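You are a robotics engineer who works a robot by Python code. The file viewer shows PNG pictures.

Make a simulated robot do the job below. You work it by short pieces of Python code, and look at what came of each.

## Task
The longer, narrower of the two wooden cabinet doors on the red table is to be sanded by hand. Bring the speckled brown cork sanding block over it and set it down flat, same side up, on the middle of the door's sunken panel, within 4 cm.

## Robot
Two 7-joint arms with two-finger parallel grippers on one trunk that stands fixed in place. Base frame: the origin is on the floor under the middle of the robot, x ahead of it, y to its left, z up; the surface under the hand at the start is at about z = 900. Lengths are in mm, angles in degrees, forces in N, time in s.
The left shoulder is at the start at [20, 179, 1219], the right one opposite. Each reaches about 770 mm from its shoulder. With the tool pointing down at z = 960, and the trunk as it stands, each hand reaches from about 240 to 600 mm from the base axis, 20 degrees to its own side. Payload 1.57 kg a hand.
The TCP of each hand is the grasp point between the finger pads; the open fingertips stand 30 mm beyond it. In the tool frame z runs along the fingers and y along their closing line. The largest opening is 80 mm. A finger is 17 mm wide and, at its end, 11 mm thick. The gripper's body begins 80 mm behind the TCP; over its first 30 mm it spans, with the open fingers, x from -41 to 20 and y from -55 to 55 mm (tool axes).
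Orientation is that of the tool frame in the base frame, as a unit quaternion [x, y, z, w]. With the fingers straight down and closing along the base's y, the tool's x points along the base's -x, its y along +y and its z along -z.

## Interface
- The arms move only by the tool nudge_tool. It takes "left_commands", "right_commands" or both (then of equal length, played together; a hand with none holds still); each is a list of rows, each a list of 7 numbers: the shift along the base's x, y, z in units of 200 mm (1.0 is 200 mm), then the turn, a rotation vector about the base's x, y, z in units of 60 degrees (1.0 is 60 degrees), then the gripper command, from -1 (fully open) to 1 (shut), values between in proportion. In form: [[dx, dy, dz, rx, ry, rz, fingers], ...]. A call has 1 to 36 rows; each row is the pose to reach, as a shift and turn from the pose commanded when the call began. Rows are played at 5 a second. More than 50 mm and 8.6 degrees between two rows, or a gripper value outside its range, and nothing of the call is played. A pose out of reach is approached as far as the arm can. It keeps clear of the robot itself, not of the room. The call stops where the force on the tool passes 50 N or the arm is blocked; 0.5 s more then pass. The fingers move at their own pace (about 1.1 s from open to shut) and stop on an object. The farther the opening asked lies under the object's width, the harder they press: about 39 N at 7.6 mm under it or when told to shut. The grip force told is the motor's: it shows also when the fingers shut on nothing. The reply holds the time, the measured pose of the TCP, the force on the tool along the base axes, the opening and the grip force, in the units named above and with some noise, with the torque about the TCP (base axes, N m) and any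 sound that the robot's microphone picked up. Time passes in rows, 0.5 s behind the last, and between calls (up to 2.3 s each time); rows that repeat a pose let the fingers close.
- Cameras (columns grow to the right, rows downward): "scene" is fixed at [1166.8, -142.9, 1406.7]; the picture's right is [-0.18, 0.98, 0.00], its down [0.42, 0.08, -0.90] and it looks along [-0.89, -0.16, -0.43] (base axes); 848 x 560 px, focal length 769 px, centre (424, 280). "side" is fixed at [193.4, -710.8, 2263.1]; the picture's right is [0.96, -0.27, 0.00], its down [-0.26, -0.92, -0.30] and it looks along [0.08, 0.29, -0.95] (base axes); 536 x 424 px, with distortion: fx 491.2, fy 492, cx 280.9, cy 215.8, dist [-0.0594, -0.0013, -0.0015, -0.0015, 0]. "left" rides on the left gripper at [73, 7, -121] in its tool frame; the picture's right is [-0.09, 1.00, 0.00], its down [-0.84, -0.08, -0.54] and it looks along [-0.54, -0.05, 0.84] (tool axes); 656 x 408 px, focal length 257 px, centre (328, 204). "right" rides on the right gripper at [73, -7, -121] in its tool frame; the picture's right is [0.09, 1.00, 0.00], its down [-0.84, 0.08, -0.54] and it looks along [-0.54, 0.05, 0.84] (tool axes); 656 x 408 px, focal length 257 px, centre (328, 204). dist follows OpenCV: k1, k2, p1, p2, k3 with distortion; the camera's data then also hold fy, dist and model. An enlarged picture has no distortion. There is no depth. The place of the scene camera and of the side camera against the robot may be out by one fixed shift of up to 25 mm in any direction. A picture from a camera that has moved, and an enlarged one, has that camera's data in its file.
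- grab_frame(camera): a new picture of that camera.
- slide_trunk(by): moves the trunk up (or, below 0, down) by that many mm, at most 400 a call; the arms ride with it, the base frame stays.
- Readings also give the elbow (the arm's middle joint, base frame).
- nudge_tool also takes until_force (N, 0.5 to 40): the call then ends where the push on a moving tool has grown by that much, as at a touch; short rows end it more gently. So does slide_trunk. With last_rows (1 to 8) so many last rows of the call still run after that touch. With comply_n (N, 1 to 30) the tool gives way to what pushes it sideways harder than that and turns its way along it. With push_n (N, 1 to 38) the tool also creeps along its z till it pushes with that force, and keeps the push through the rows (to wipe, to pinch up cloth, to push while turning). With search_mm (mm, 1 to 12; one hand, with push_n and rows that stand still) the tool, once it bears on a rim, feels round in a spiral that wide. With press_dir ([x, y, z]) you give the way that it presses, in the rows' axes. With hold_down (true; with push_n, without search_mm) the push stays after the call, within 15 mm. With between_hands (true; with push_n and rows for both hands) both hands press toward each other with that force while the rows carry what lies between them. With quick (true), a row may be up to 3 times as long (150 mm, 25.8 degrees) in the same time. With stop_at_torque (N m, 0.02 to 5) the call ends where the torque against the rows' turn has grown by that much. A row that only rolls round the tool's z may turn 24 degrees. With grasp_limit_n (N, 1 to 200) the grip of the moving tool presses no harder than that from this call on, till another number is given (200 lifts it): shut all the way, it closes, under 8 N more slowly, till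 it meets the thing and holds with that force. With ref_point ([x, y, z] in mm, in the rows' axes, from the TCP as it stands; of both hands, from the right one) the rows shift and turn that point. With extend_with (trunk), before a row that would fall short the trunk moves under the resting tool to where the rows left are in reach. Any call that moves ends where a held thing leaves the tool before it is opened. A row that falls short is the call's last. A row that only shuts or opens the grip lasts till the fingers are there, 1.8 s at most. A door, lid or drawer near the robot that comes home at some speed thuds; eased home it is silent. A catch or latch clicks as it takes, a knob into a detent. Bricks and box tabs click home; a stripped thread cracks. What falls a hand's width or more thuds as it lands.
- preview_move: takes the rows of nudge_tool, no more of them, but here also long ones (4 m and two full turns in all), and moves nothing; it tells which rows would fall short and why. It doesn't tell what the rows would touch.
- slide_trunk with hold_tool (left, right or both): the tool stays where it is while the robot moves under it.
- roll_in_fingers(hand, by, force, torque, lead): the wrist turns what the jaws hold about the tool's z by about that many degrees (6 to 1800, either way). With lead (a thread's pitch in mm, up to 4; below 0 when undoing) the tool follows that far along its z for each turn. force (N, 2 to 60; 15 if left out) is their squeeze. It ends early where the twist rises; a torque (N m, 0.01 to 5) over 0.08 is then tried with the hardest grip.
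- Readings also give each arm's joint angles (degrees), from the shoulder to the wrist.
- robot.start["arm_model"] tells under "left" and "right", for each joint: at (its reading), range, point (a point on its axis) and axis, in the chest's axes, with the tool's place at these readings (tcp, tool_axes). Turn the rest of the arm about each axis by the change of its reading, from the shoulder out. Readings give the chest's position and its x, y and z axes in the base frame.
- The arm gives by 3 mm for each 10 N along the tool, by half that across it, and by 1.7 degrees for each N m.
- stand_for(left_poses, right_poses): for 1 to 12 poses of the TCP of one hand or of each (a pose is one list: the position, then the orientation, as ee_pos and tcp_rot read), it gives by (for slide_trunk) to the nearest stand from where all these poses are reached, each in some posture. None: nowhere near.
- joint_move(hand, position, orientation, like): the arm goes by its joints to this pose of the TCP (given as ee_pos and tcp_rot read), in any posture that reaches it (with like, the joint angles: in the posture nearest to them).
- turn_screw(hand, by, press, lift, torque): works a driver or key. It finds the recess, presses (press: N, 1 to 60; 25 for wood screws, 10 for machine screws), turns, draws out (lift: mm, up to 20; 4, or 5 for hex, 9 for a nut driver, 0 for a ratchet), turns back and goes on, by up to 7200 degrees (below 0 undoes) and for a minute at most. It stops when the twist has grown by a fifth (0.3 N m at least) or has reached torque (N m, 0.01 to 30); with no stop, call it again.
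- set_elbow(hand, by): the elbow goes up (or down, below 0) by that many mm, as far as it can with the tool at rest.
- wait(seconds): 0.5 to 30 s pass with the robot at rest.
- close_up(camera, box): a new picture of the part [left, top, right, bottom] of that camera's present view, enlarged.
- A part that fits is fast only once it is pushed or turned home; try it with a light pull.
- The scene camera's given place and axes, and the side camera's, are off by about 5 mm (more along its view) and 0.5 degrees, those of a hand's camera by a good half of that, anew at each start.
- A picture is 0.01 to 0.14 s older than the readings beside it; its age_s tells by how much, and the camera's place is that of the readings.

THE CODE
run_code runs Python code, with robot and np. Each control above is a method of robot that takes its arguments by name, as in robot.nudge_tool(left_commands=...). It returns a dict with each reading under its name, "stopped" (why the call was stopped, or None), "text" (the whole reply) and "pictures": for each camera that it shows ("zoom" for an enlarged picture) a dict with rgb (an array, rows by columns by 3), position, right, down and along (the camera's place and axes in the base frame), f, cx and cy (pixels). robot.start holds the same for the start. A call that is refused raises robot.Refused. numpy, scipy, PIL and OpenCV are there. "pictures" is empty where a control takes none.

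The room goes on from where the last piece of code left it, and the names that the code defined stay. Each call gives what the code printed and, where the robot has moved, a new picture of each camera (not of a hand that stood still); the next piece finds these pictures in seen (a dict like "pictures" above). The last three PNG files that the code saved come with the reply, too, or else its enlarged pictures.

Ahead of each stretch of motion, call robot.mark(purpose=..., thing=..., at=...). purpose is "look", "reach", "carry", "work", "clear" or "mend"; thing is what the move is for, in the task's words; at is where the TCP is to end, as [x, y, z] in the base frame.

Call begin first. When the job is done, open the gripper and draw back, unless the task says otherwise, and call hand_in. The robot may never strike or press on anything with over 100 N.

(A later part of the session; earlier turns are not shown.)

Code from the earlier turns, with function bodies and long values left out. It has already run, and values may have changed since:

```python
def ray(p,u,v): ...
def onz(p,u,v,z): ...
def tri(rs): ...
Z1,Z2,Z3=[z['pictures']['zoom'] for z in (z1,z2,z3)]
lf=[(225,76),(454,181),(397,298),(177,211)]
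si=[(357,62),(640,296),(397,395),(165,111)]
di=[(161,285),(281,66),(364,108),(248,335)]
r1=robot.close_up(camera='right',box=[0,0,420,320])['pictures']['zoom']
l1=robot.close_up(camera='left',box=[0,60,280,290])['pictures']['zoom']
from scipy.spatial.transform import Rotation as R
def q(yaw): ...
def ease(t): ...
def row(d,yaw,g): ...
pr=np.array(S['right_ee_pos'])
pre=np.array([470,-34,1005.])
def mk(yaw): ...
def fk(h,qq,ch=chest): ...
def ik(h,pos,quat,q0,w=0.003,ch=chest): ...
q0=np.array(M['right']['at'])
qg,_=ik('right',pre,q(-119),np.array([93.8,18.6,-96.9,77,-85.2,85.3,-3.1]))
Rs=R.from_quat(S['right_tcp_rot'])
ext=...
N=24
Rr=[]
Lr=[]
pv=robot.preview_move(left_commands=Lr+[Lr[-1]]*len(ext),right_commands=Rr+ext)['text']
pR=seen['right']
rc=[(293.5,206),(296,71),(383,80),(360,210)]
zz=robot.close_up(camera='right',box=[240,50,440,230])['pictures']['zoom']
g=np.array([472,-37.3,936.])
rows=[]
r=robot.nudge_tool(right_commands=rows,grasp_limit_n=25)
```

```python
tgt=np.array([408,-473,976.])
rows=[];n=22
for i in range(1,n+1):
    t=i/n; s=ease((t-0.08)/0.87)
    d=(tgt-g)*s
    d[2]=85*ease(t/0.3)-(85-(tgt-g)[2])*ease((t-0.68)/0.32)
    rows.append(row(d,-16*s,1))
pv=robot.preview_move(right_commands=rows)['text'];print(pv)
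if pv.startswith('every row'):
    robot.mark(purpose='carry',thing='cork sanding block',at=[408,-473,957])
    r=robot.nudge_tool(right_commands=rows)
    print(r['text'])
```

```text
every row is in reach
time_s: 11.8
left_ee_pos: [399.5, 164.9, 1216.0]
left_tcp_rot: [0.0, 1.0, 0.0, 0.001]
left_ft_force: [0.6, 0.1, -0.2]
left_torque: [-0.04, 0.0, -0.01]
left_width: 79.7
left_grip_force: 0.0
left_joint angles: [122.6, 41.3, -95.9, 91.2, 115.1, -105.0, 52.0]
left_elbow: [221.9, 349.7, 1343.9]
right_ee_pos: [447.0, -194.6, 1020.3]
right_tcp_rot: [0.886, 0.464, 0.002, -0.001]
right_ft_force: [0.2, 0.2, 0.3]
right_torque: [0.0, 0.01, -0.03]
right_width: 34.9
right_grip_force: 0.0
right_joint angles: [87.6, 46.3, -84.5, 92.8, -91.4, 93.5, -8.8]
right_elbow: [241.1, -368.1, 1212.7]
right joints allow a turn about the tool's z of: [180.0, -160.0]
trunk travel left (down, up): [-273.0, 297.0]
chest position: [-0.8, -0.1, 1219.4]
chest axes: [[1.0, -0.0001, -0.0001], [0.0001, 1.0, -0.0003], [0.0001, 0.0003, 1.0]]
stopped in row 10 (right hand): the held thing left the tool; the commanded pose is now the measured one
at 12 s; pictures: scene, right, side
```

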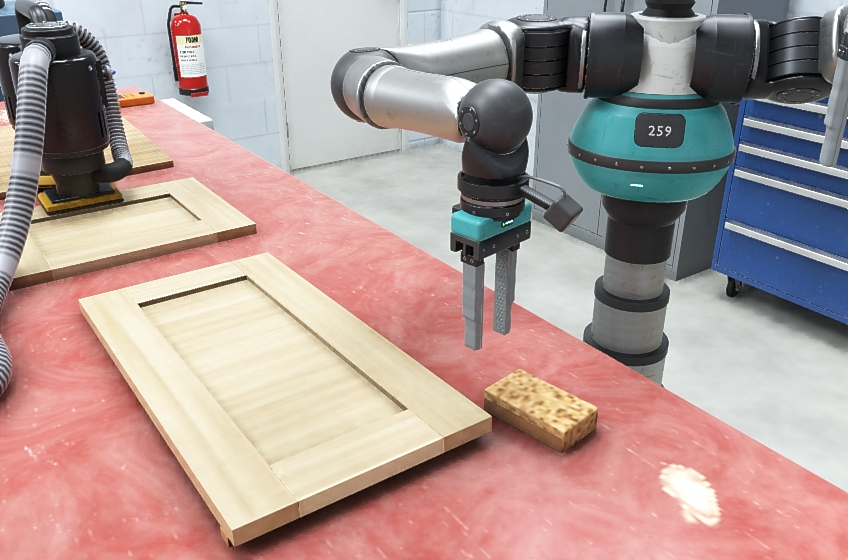

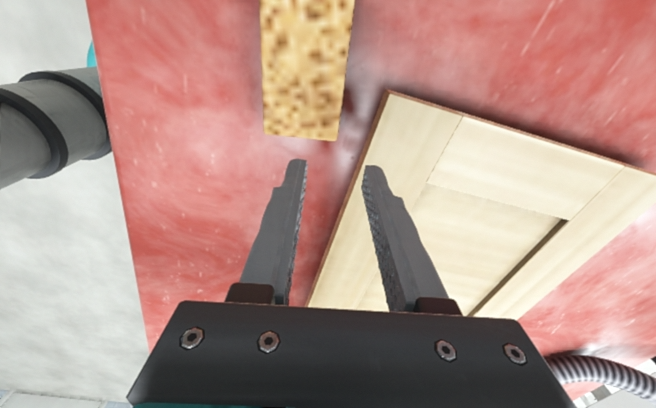

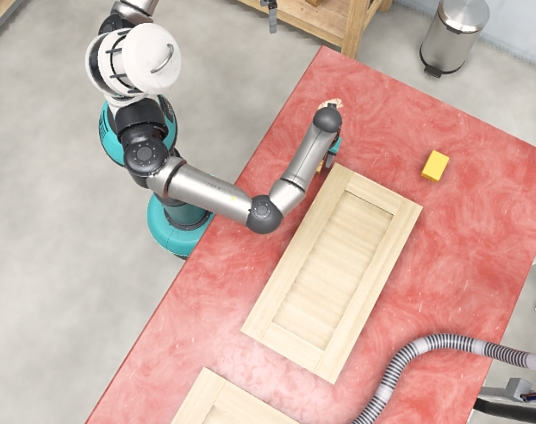

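```python
a1=robot.close_up(camera='scene',box=[440,340,640,480]);print(a1['text']);a1=a1['pictures']['zoom']
a2=robot.close_up(camera='right',box=[200,0,460,170])['pictures']['zoom']
a3=robot.close_up(camera='left',box=[60,90,240,210])['pictures']['zoom']
```

```text
4.00 times; it has an f, cx and cy of its own
at 13 s; pictures: 038_zoom.png, 039_zoom.png, 040_zoom.png
```

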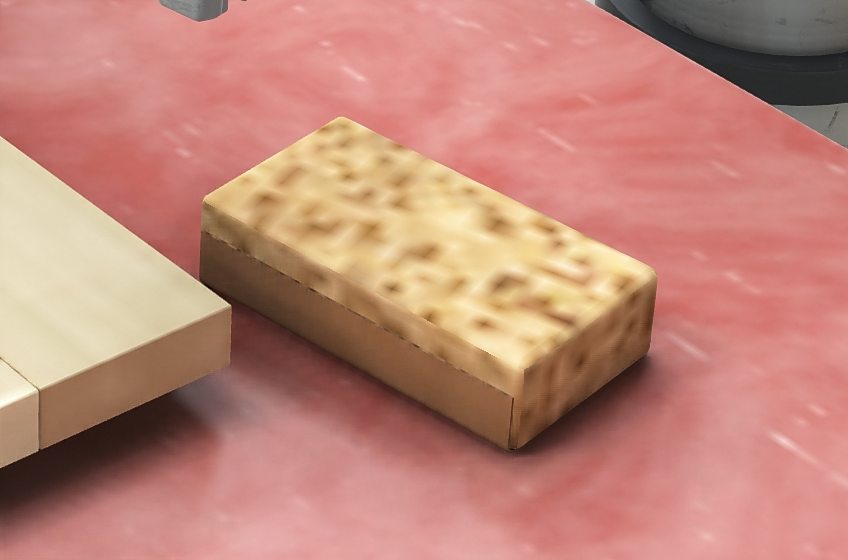

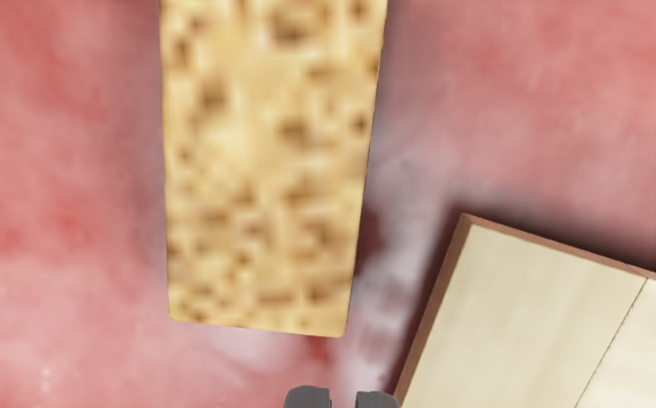

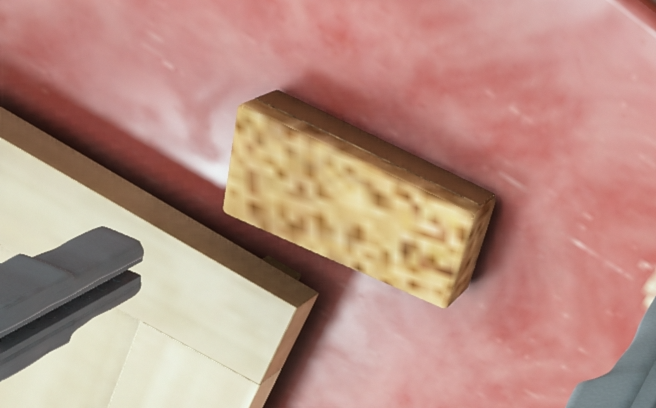

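```python
sc2=[(341,115),(658,269),(523,368),(201,198)]
lf2=[(238,104),(479,211),(446,309),(222,211)]
for a,b in zip(sc2,lf2): print(onz(a1,*a,930),onz(a3,*b,930),tri([ray(a1,*a),ray(a3,*b)]))
for a in [(169,320),(345,338),(160,0),(387,0),(471,223),(647,278)]: print('R',a,onz(a2,*a,930),onz(a2,*a,928))
print('door corner',onz(a1,231,305,930),onz(a3,299,307,930),tri([ray(a2,471,223),ray(a3,299,307),ray(r1,502,343),ray(l1,437,194)]))
print(tri([ray(a2,169,320),ray(a3,238,104)]),tri([ray(a2,345,338),ray(a3,222,211)]))
for top,bot in [((523,368),(520,450)),((201,198),(199,280)),((658,269),(648,352))]:
    T=onz(a1,*top,930); o,d=ray(a1,*bot)
    s=np.dot((T-o)[:2],d[:2])/np.dot(d[:2],d[:2]); print(o+s*d)
```

```text
[ 396.5 -168.6  930. ] [ 403.8 -158.3  930. ] (array([ 402.7, -164.5,  930. ]), [5.1, 5.1])
[459.1 -80.  930. ] [464.3 -67.3 930. ] (array([463.3, -74.8, 929. ]), [6.3, 6.3])
[ 509.7 -114.9  930. ] [ 515.2 -104.9  930. ] (array([ 514.4, -110.7,  930. ]), [5.2, 5.2])
[ 446.7 -204.   930. ] [ 452.5 -193.2  930. ] (array([ 452. , -199.9,  929.6]), [5.0, 5.0])
R (169, 320) [ 405.1 -163.   930. ] [ 404.4 -163.3  928. ]
R (345, 338) [ 455.  -198.6  930. ] [ 454.8 -199.2  928. ]
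R (160, 0) [456.  -91.8 930. ] [455.7 -91.4 928. ]
R (387, 0) [ 509.3 -121.9  930. ] [ 509.5 -121.8  928. ]
R (471, 223) [ 507.8 -185.3  930. ] [ 508.  -185.8  928. ]
R (647, 278) [ 552.4 -230.   930. ] [ 553. -231.  928.]
door corner [ 495.6 -190.9  930. ] [ 506.9 -181.3  930. ] (array([ 506.3, -180.6,  930.4]), [4.6, 0.4, 1.7, 3.3])
(array([ 404.1, -163.1,  925.1]), [1.0, 1.0]) (array([ 454.5, -200.5,  922.4]), [0.6, 0.6])
[ 509.7 -113.7  904.3]
[ 446.7 -203.7  902.6]
[459.1 -80.1 902.9]
at 13 s; pictures: none, as the robot has not moved
```

```python
cur=np.array(r['right_ee_pos']); Rc=R.from_quat(r['right_tcp_rot'])
print(a2['position']-Rc.apply([73,-7,-121]))
pre2=np.array([459.3,-134.5,985.])
rv=np.degrees((R.from_quat(q(-125.2))*Rc.inv()).as_rotvec()); print(rv)
rows=[];n=7
for i in range(1,n+1):
    t=i/n; d=(pre2-cur)*ease(t); d[2]=(pre2-cur)[2]*ease((t-0.2)/0.8)
    rows.append([float(v) for v in np.r_[d/200,rv*ease(t)/60,-1]])
robot.mark(purpose='mend',thing='cork sanding block',at=[459.3,-134.5,934])
r=robot.nudge_tool(right_commands=rows,grasp_limit_n=200)
print(r['text'])
b1=robot.close_up(camera='right',box=[220,50,500,250])['pictures']['zoom']
```

```text
[ 448.  -196.2 1019.8]
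[-0.2  0.2 -0.5]
time_s: 14.7
left_ee_pos: [399.4, 164.5, 1216.1]
left_tcp_rot: [0.0, 1.0, 0.0, 0.001]
left_ft_force: [-0.4, -1.2, -0.8]
left_torque: [0.01, 0.0, 0.0]
left_width: 79.7
left_grip_force: 0.0
left_joint angles: [122.6, 41.3, -95.9, 91.2, 115.1, -105.0, 52.0]
left_elbow: [221.9, 349.7, 1343.9]
right_ee_pos: [459.3, -135.2, 985.3]
right_tcp_rot: [0.888, 0.461, 0.003, -0.001]
right_ft_force: [-0.2, -0.9, 0.8]
right_torque: [0.01, 0.02, 0.0]
right_width: 79.7
right_grip_force: 0.0
right_joint angles: [84.1, 36.4, -86.1, 88.3, -94.7, 89.9, -3.2]
right_elbow: [272.2, -328.5, 1197.6]
right joints allow a turn about the tool's z of: [170.0, -170.0]
trunk travel left (down, up): [-273.0, 297.0]
chest position: [-0.9, -0.4, 1219.4]
chest axes: [[1.0, 0.0, 0.0], [0.0, 1.0, 0.0], [0.0, 0.0, 1.0]]
at 15 s; pictures: scene, right, side, 042_zoom.png
```

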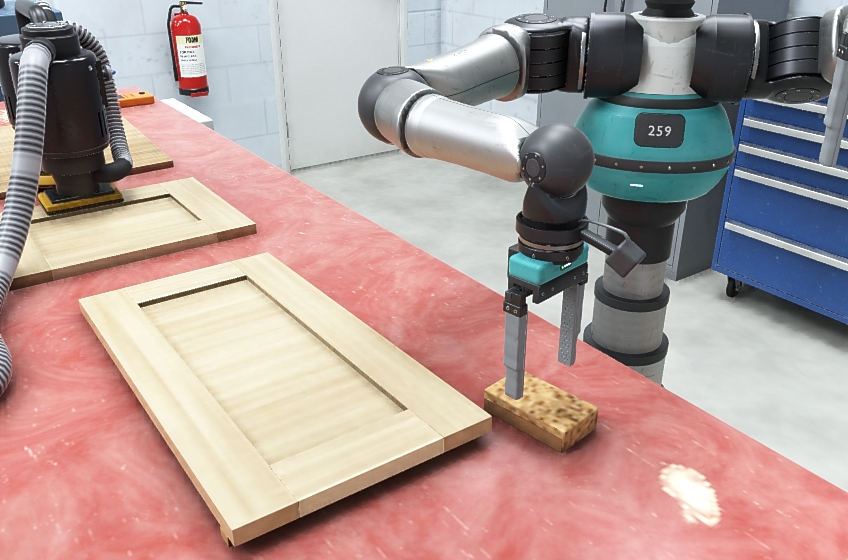

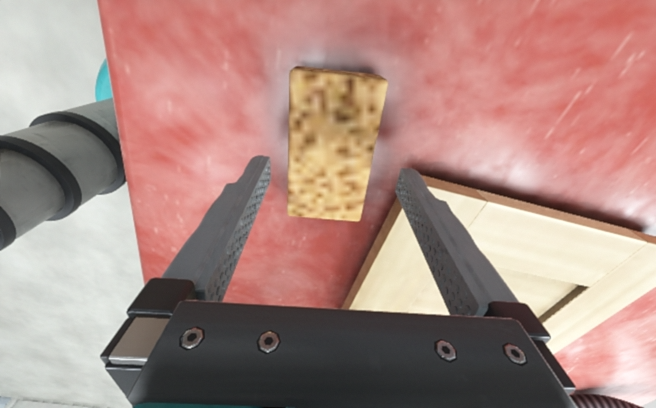

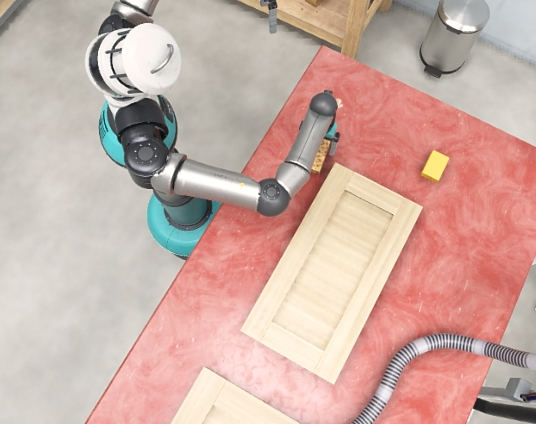

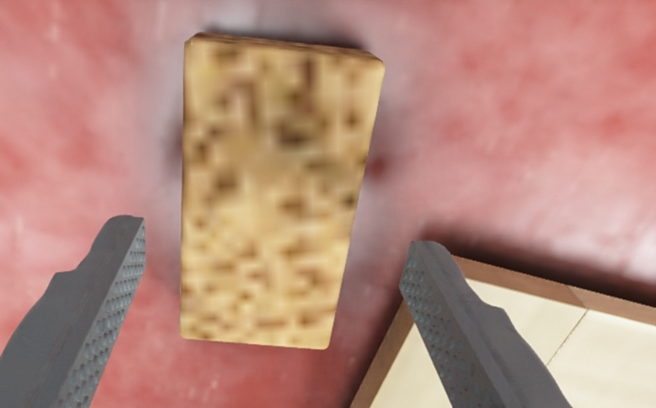

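```python
C=np.array([onz(b1,*a,928) for a in [(180,338),(184,40),(386,61),(328,350)]]);print(C,C.mean(0))
g=np.array([459.3,-134.5,933.])
assert np.linalg.norm(C.mean(0)[:2]-g[:2])<5
robot.mark(purpose='mend',thing='cork sanding block',at=list(g))
rows=[row((g-pre2)*ease(i/6),0,-1) for i in range(1,7)]+[row(g-pre2,0,1)]
r=robot.nudge_tool(right_commands=rows)
print(r['text'])
b2=robot.close_up(camera='scene',box=[440,340,640,480])['pictures']['zoom']
```

```text
[[ 404.1 -164.2  928. ]
 [ 467.9  -73.5  928. ]
 [ 519.  -109.2  928. ]
 [ 455.  -200.3  928. ]] [ 461.5 -136.8  928. ]
time_s: 17.3
left_ee_pos: [399.4, 164.6, 1216.1]
left_tcp_rot: [0.0, 1.0, 0.0, 0.001]
left_ft_force: [-0.6, 0.3, 0.4]
left_torque: [-0.04, 0.02, -0.01]
left_width: 79.7
left_grip_force: 0.1
left_joint angles: [122.6, 41.3, -95.9, 91.2, 115.1, -105.0, 52.0]
left_elbow: [221.9, 349.7, 1343.9]
right_ee_pos: [459.1, -135.3, 932.8]
right_tcp_rot: [0.889, 0.458, 0.003, -0.001]
right_ft_force: [1.1, -1.0, 0.7]
right_torque: [0.03, 0.01, 0.02]
right_width: 60.7
right_grip_force: 39.1
right_joint angles: [78.9, 35.7, -88.2, 86.4, -98.7, 84.5, -3.5]
right_elbow: [269.8, -325.2, 1170.2]
right joints allow a turn about the tool's z of: [180.0, -160.0]
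trunk travel left (down, up): [-273.0, 297.0]
chest position: [-0.9, -0.4, 1219.4]
chest axes: [[1.0, 0.0, 0.0], [0.0, 1.0, 0.0], [0.0, 0.0, 1.0]]
at 17 s; pictures: scene, right, side, 045_zoom.png
```

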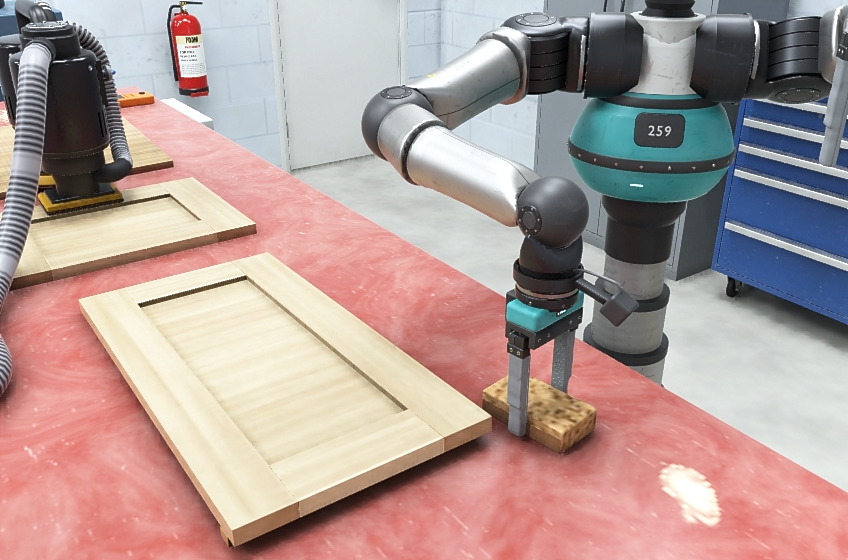

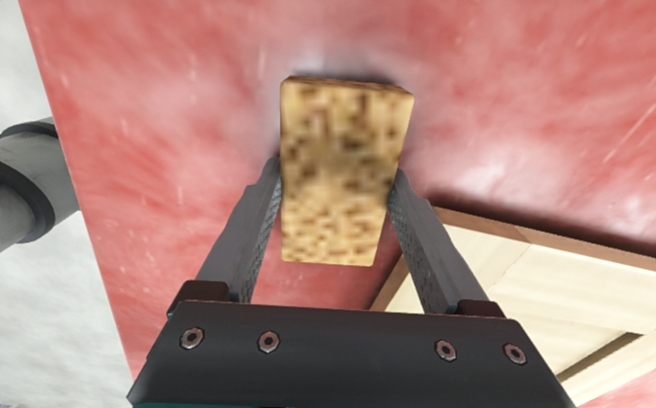

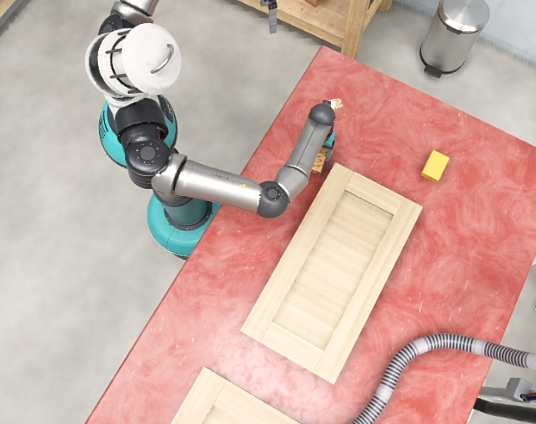

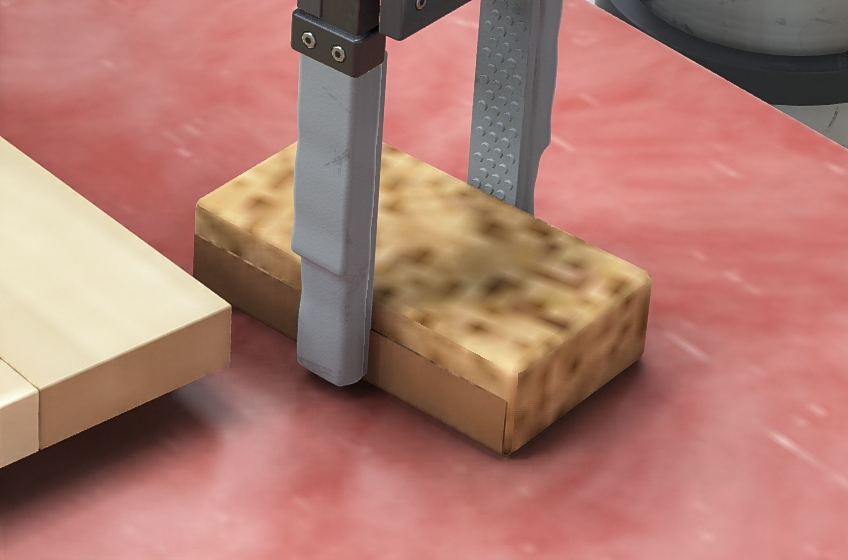

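```python
tgt=np.array([408,-474,967.])
rows=[];n=22
for i in range(1,n+1):
    t=i/n; s=ease((t-0.16)/0.80)
    d=(tgt-g)*s
    d[2]=62*ease(t/0.27)-(62-(tgt-g)[2])*ease((t-0.70)/0.30)
    rows.append(row(d,-9.8*s,1))
pv=robot.preview_move(right_commands=rows)['text'];print(pv)
if pv.startswith('every row'):
    robot.mark(purpose='carry',thing='cork sanding block',at=[408,-474,953])
    r=robot.nudge_tool(right_commands=rows)
    print(r['text'])
```

```text
every row is in reach
time_s: 22.0
left_ee_pos: [399.4, 164.6, 1216.1]
left_tcp_rot: [0.0, 1.0, 0.0, 0.001]
left_ft_force: [-0.5, 0.2, -0.1]
left_torque: [0.01, -0.02, 0.0]
left_width: 79.7
left_grip_force: 0.1
left_joint angles: [122.5, 41.4, -95.9, 91.4, 115.0, -104.9, 52.0]
left_elbow: [223.2, 350.8, 1347.1]
right_ee_pos: [408.5, -474.0, 967.4]
right_tcp_rot: [0.924, 0.383, -0.002, 0.001]
right_ft_force: [-0.3, -0.7, 0.5]
right_torque: [-0.01, -0.03, 0.02]
right_width: 60.7
right_grip_force: 39.0
right_joint angles: [80.2, 70.7, -84.9, 70.8, -92.0, 85.2, -44.9]
right_elbow: [143.3, -447.6, 1201.0]
right joints allow a turn about the tool's z of: [210.0, -120.0]
trunk travel left (down, up): [-273.0, 297.0]
chest position: [-0.4, 1.3, 1220.9]
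chest axes: [[1.0, 0.0, -0.0001], [0.0, 1.0, 0.0], [0.0001, 0.0, 1.0]]
at 22 s; pictures: scene, right, side
```

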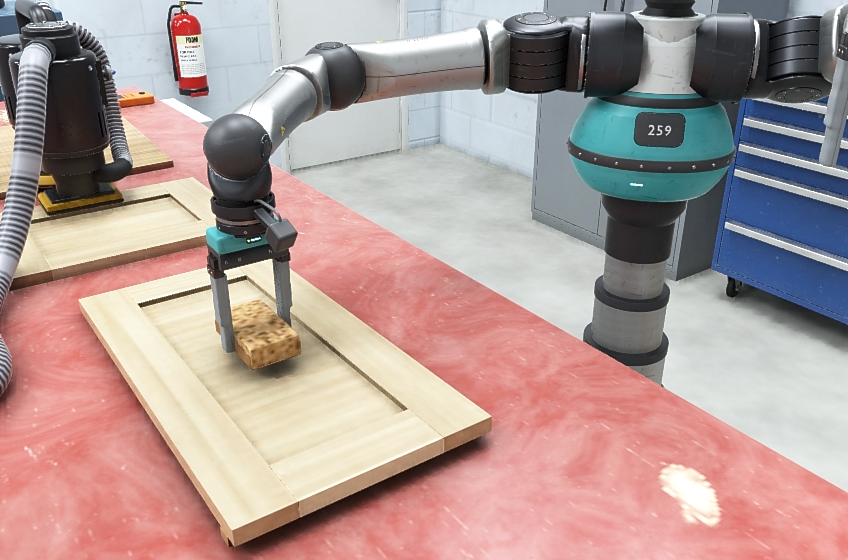

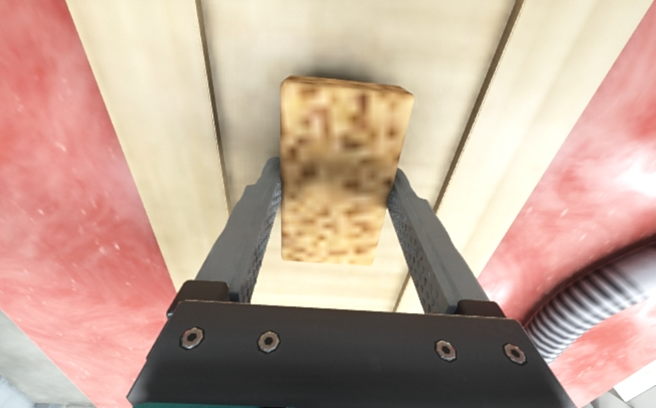

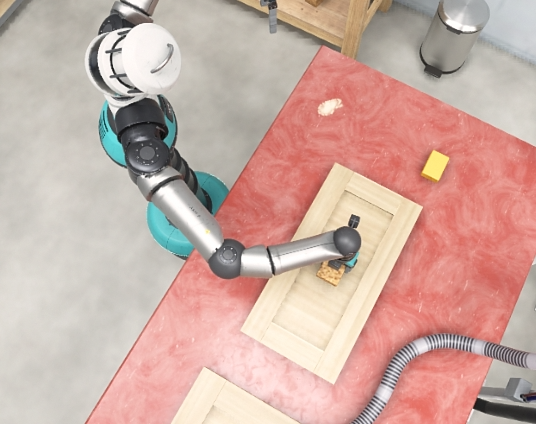

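```python
pR=seen['right']; u=np.array([.7071,-.7071,0])
print([round(float((onz(pR,*a,929)-np.array(r['right_ee_pos']))@u),1) for a in [(195,0),(226,210),(524,0),(438,214)]])
robot.mark(purpose='carry',thing='cork sanding block',at=[408,-474,953])
rows=[row([0,0,-z],0,1) for z in (4,8,11,13,15,17,19,21,23)]
r=robot.nudge_tool(right_commands=rows,until_force=4)
print(r['text'])
c1=robot.close_up(camera='scene',box=[180,280,350,392])['pictures']['zoom']
```

```text
[-72.8, -73.3, 86.7, 86.5]
time_s: 24.1
left_ee_pos: [399.3, 164.7, 1216.0]
left_tcp_rot: [0.0, 1.0, 0.0, 0.001]
left_ft_force: [0.3, -0.1, -0.1]
left_torque: [-0.03, -0.04, 0.02]
left_width: 79.7
left_grip_force: 0.1
left_joint angles: [122.5, 41.4, -95.9, 91.4, 115.0, -104.9, 52.0]
left_elbow: [221.8, 349.9, 1344.4]
right_ee_pos: [408.0, -473.7, 952.4]
right_tcp_rot: [0.924, 0.383, 0.001, -0.001]
right_ft_force: [-0.8, 0.3, 0.3]
right_torque: [0.02, -0.07, 0.02]
right_width: 60.7
right_grip_force: 39.5
right_joint angles: [78.1, 70.5, -85.1, 70.1, -91.4, 82.6, -45.5]
right_elbow: [142.6, -442.2, 1198.1]
right joints allow a turn about the tool's z of: [210.0, -120.0]
trunk travel left (down, up): [-274.0, 296.0]
chest position: [-0.5, 1.3, 1220.8]
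chest axes: [[1.0, 0.0, 0.0], [0.0, 1.0, 0.0], [0.0, 0.0, 1.0]]
stopped in row 8 (right hand): the force on the tool changed by as much as was asked; the commanded pose now lies on the row's line, as far along as the tool got
at 24 s; pictures: scene, right, side, 051_zoom.png
```

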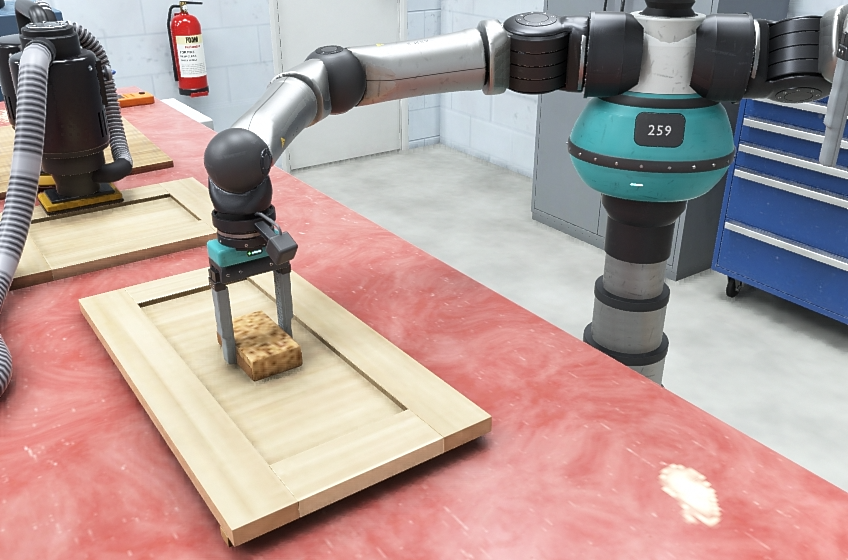

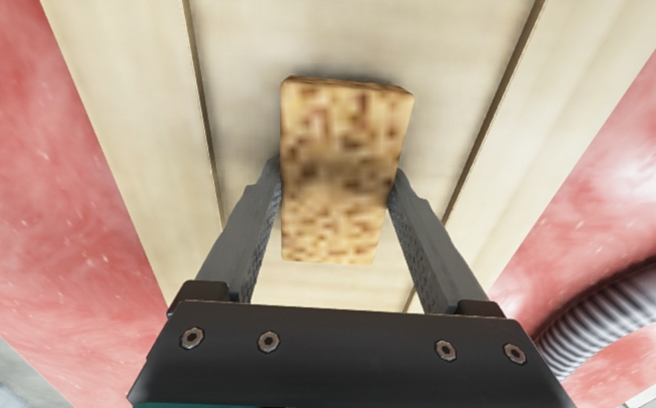

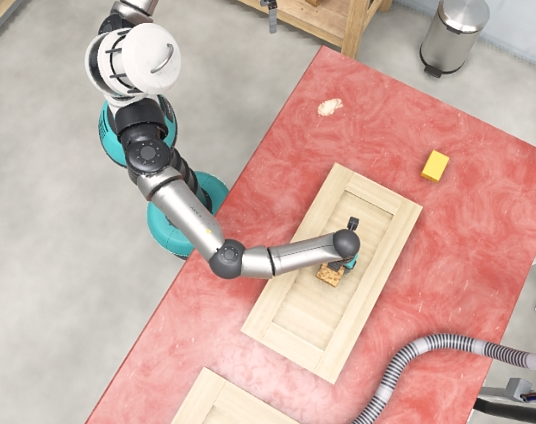

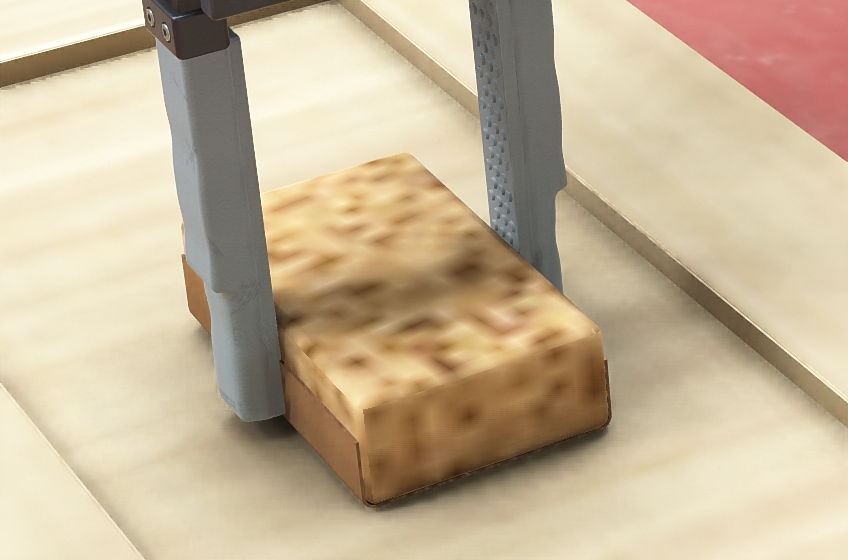

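```python
rows=[row([0,0,0],0,-1)]
n=9
for i in range(1,n+1):
    t=i/n; s=ease((t-0.4)/0.6)
    rows.append(row([-50*s,35*s,140*ease(t)],0,-1))
pv=robot.preview_move(right_commands=rows)['text'];print(pv)
if pv.startswith('every row'):
    robot.mark(purpose='clear',thing='cork sanding block',at=[358,-439,1092])
    r=robot.nudge_tool(right_commands=rows)
    print(r['text'])
    e1=robot.close_up(camera='scene',box=[60,240,510,560])['pictures']['zoom']
    e2=robot.close_up(camera='side',box=[200,150,470,400])['pictures']['zoom']
```

```text
every row is in reach
time_s: 26.8
left_ee_pos: [399.3, 164.5, 1216.1]
left_tcp_rot: [0.0, 1.0, 0.0, 0.001]
left_ft_force: [0.8, -0.2, -0.6]
left_torque: [0.0, 0.02, -0.01]
left_width: 79.7
left_grip_force: 0.1
left_joint angles: [122.5, 41.4, -95.9, 91.4, 115.0, -104.9, 52.0]
left_elbow: [223.9, 351.0, 1348.0]
right_ee_pos: [358.7, -437.6, 1090.7]
right_tcp_rot: [0.924, 0.383, 0.002, -0.001]
right_ft_force: [-0.3, 0.9, 0.9]
right_torque: [0.02, -0.01, -0.01]
right_width: 80.0
right_grip_force: 0.1
right_joint angles: [91.7, 79.8, -76.3, 90.6, -89.3, 105.2, -33.9]
right_elbow: [101.2, -459.6, 1229.6]
right joints allow a turn about the tool's z of: [200.0, -130.0]
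trunk travel left (down, up): [-274.0, 296.0]
chest position: [-0.5, 1.3, 1220.9]
chest axes: [[1.0, 0.0, 0.0], [0.0, 1.0, 0.0], [0.0, 0.0, 1.0]]
at 27 s; pictures: scene, right, side, 055_zoom.png, 056_zoom.png
```

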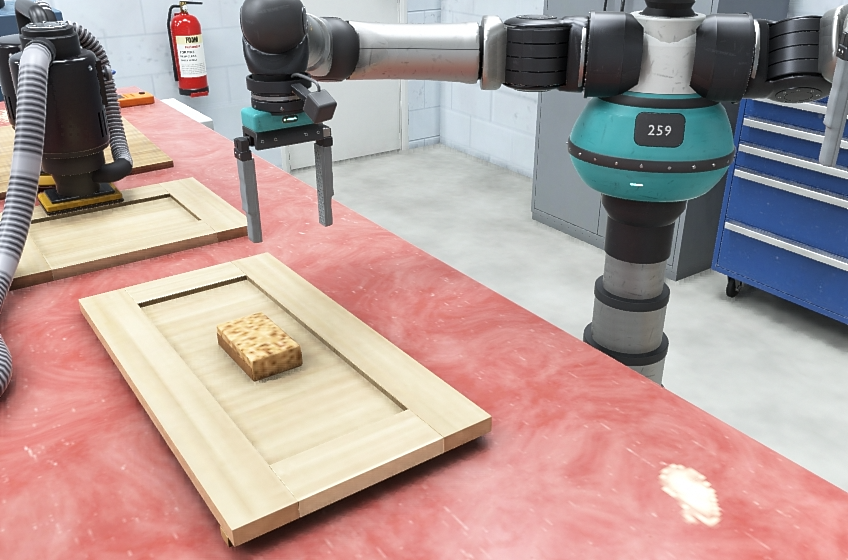

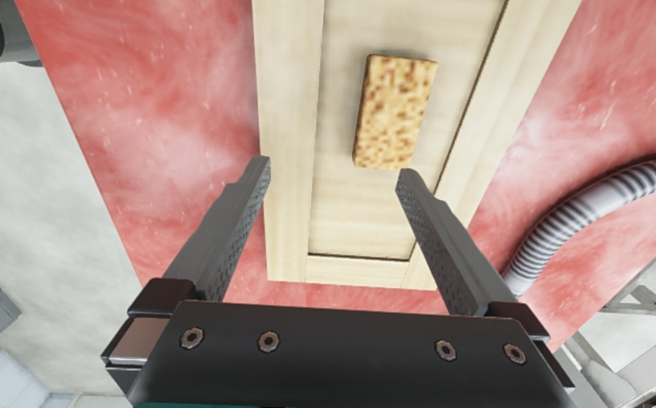

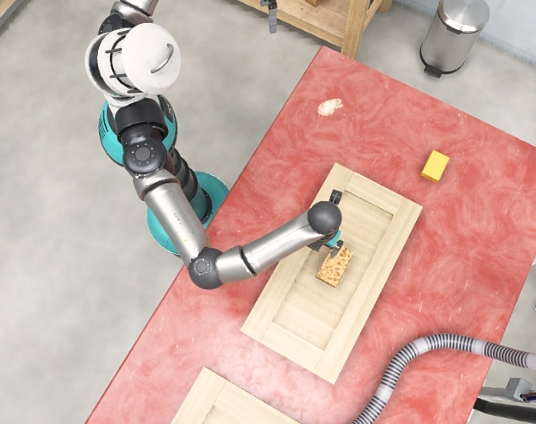

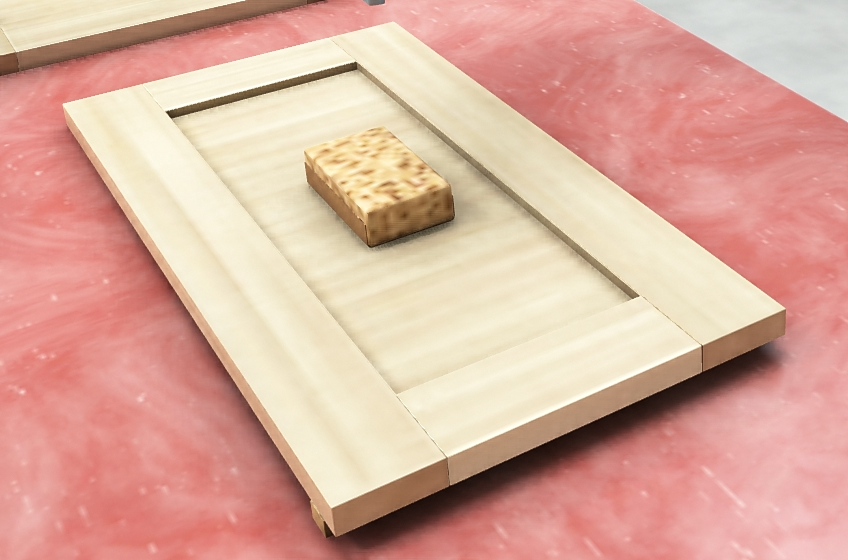

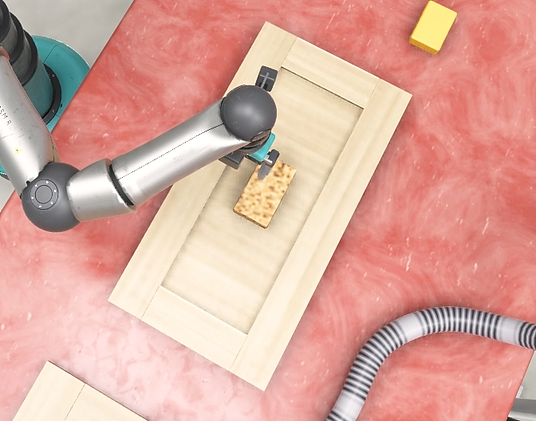

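```python
pc=np.mean([onz(e1,*a,930) for a in si],0); bc=np.mean([onz(e1,*a,949) for a in [(303,150),(383,127),(450,186),(367,213)]],0)
print(pc,bc,np.linalg.norm((pc-bc)[:2]))
pc=np.mean([onz(e2,*a,930) for a in di],0); bc=np.mean([onz(e2,*a,949) for a in [(234,208),(297,169)]],0)
print(pc,bc,np.linalg.norm((pc-bc)[:2]))
```

```text
[ 410.7 -484.9  930. ] [ 408.1 -482.9  949. ] 3.337640549316212
[ 410.8 -493.4  930. ] [ 410.7 -488.1  949. ] 5.326582875559678
at 27 s; pictures: none, as the robot has not moved
```

Request:
hand_in()

```text
Handed in.
```

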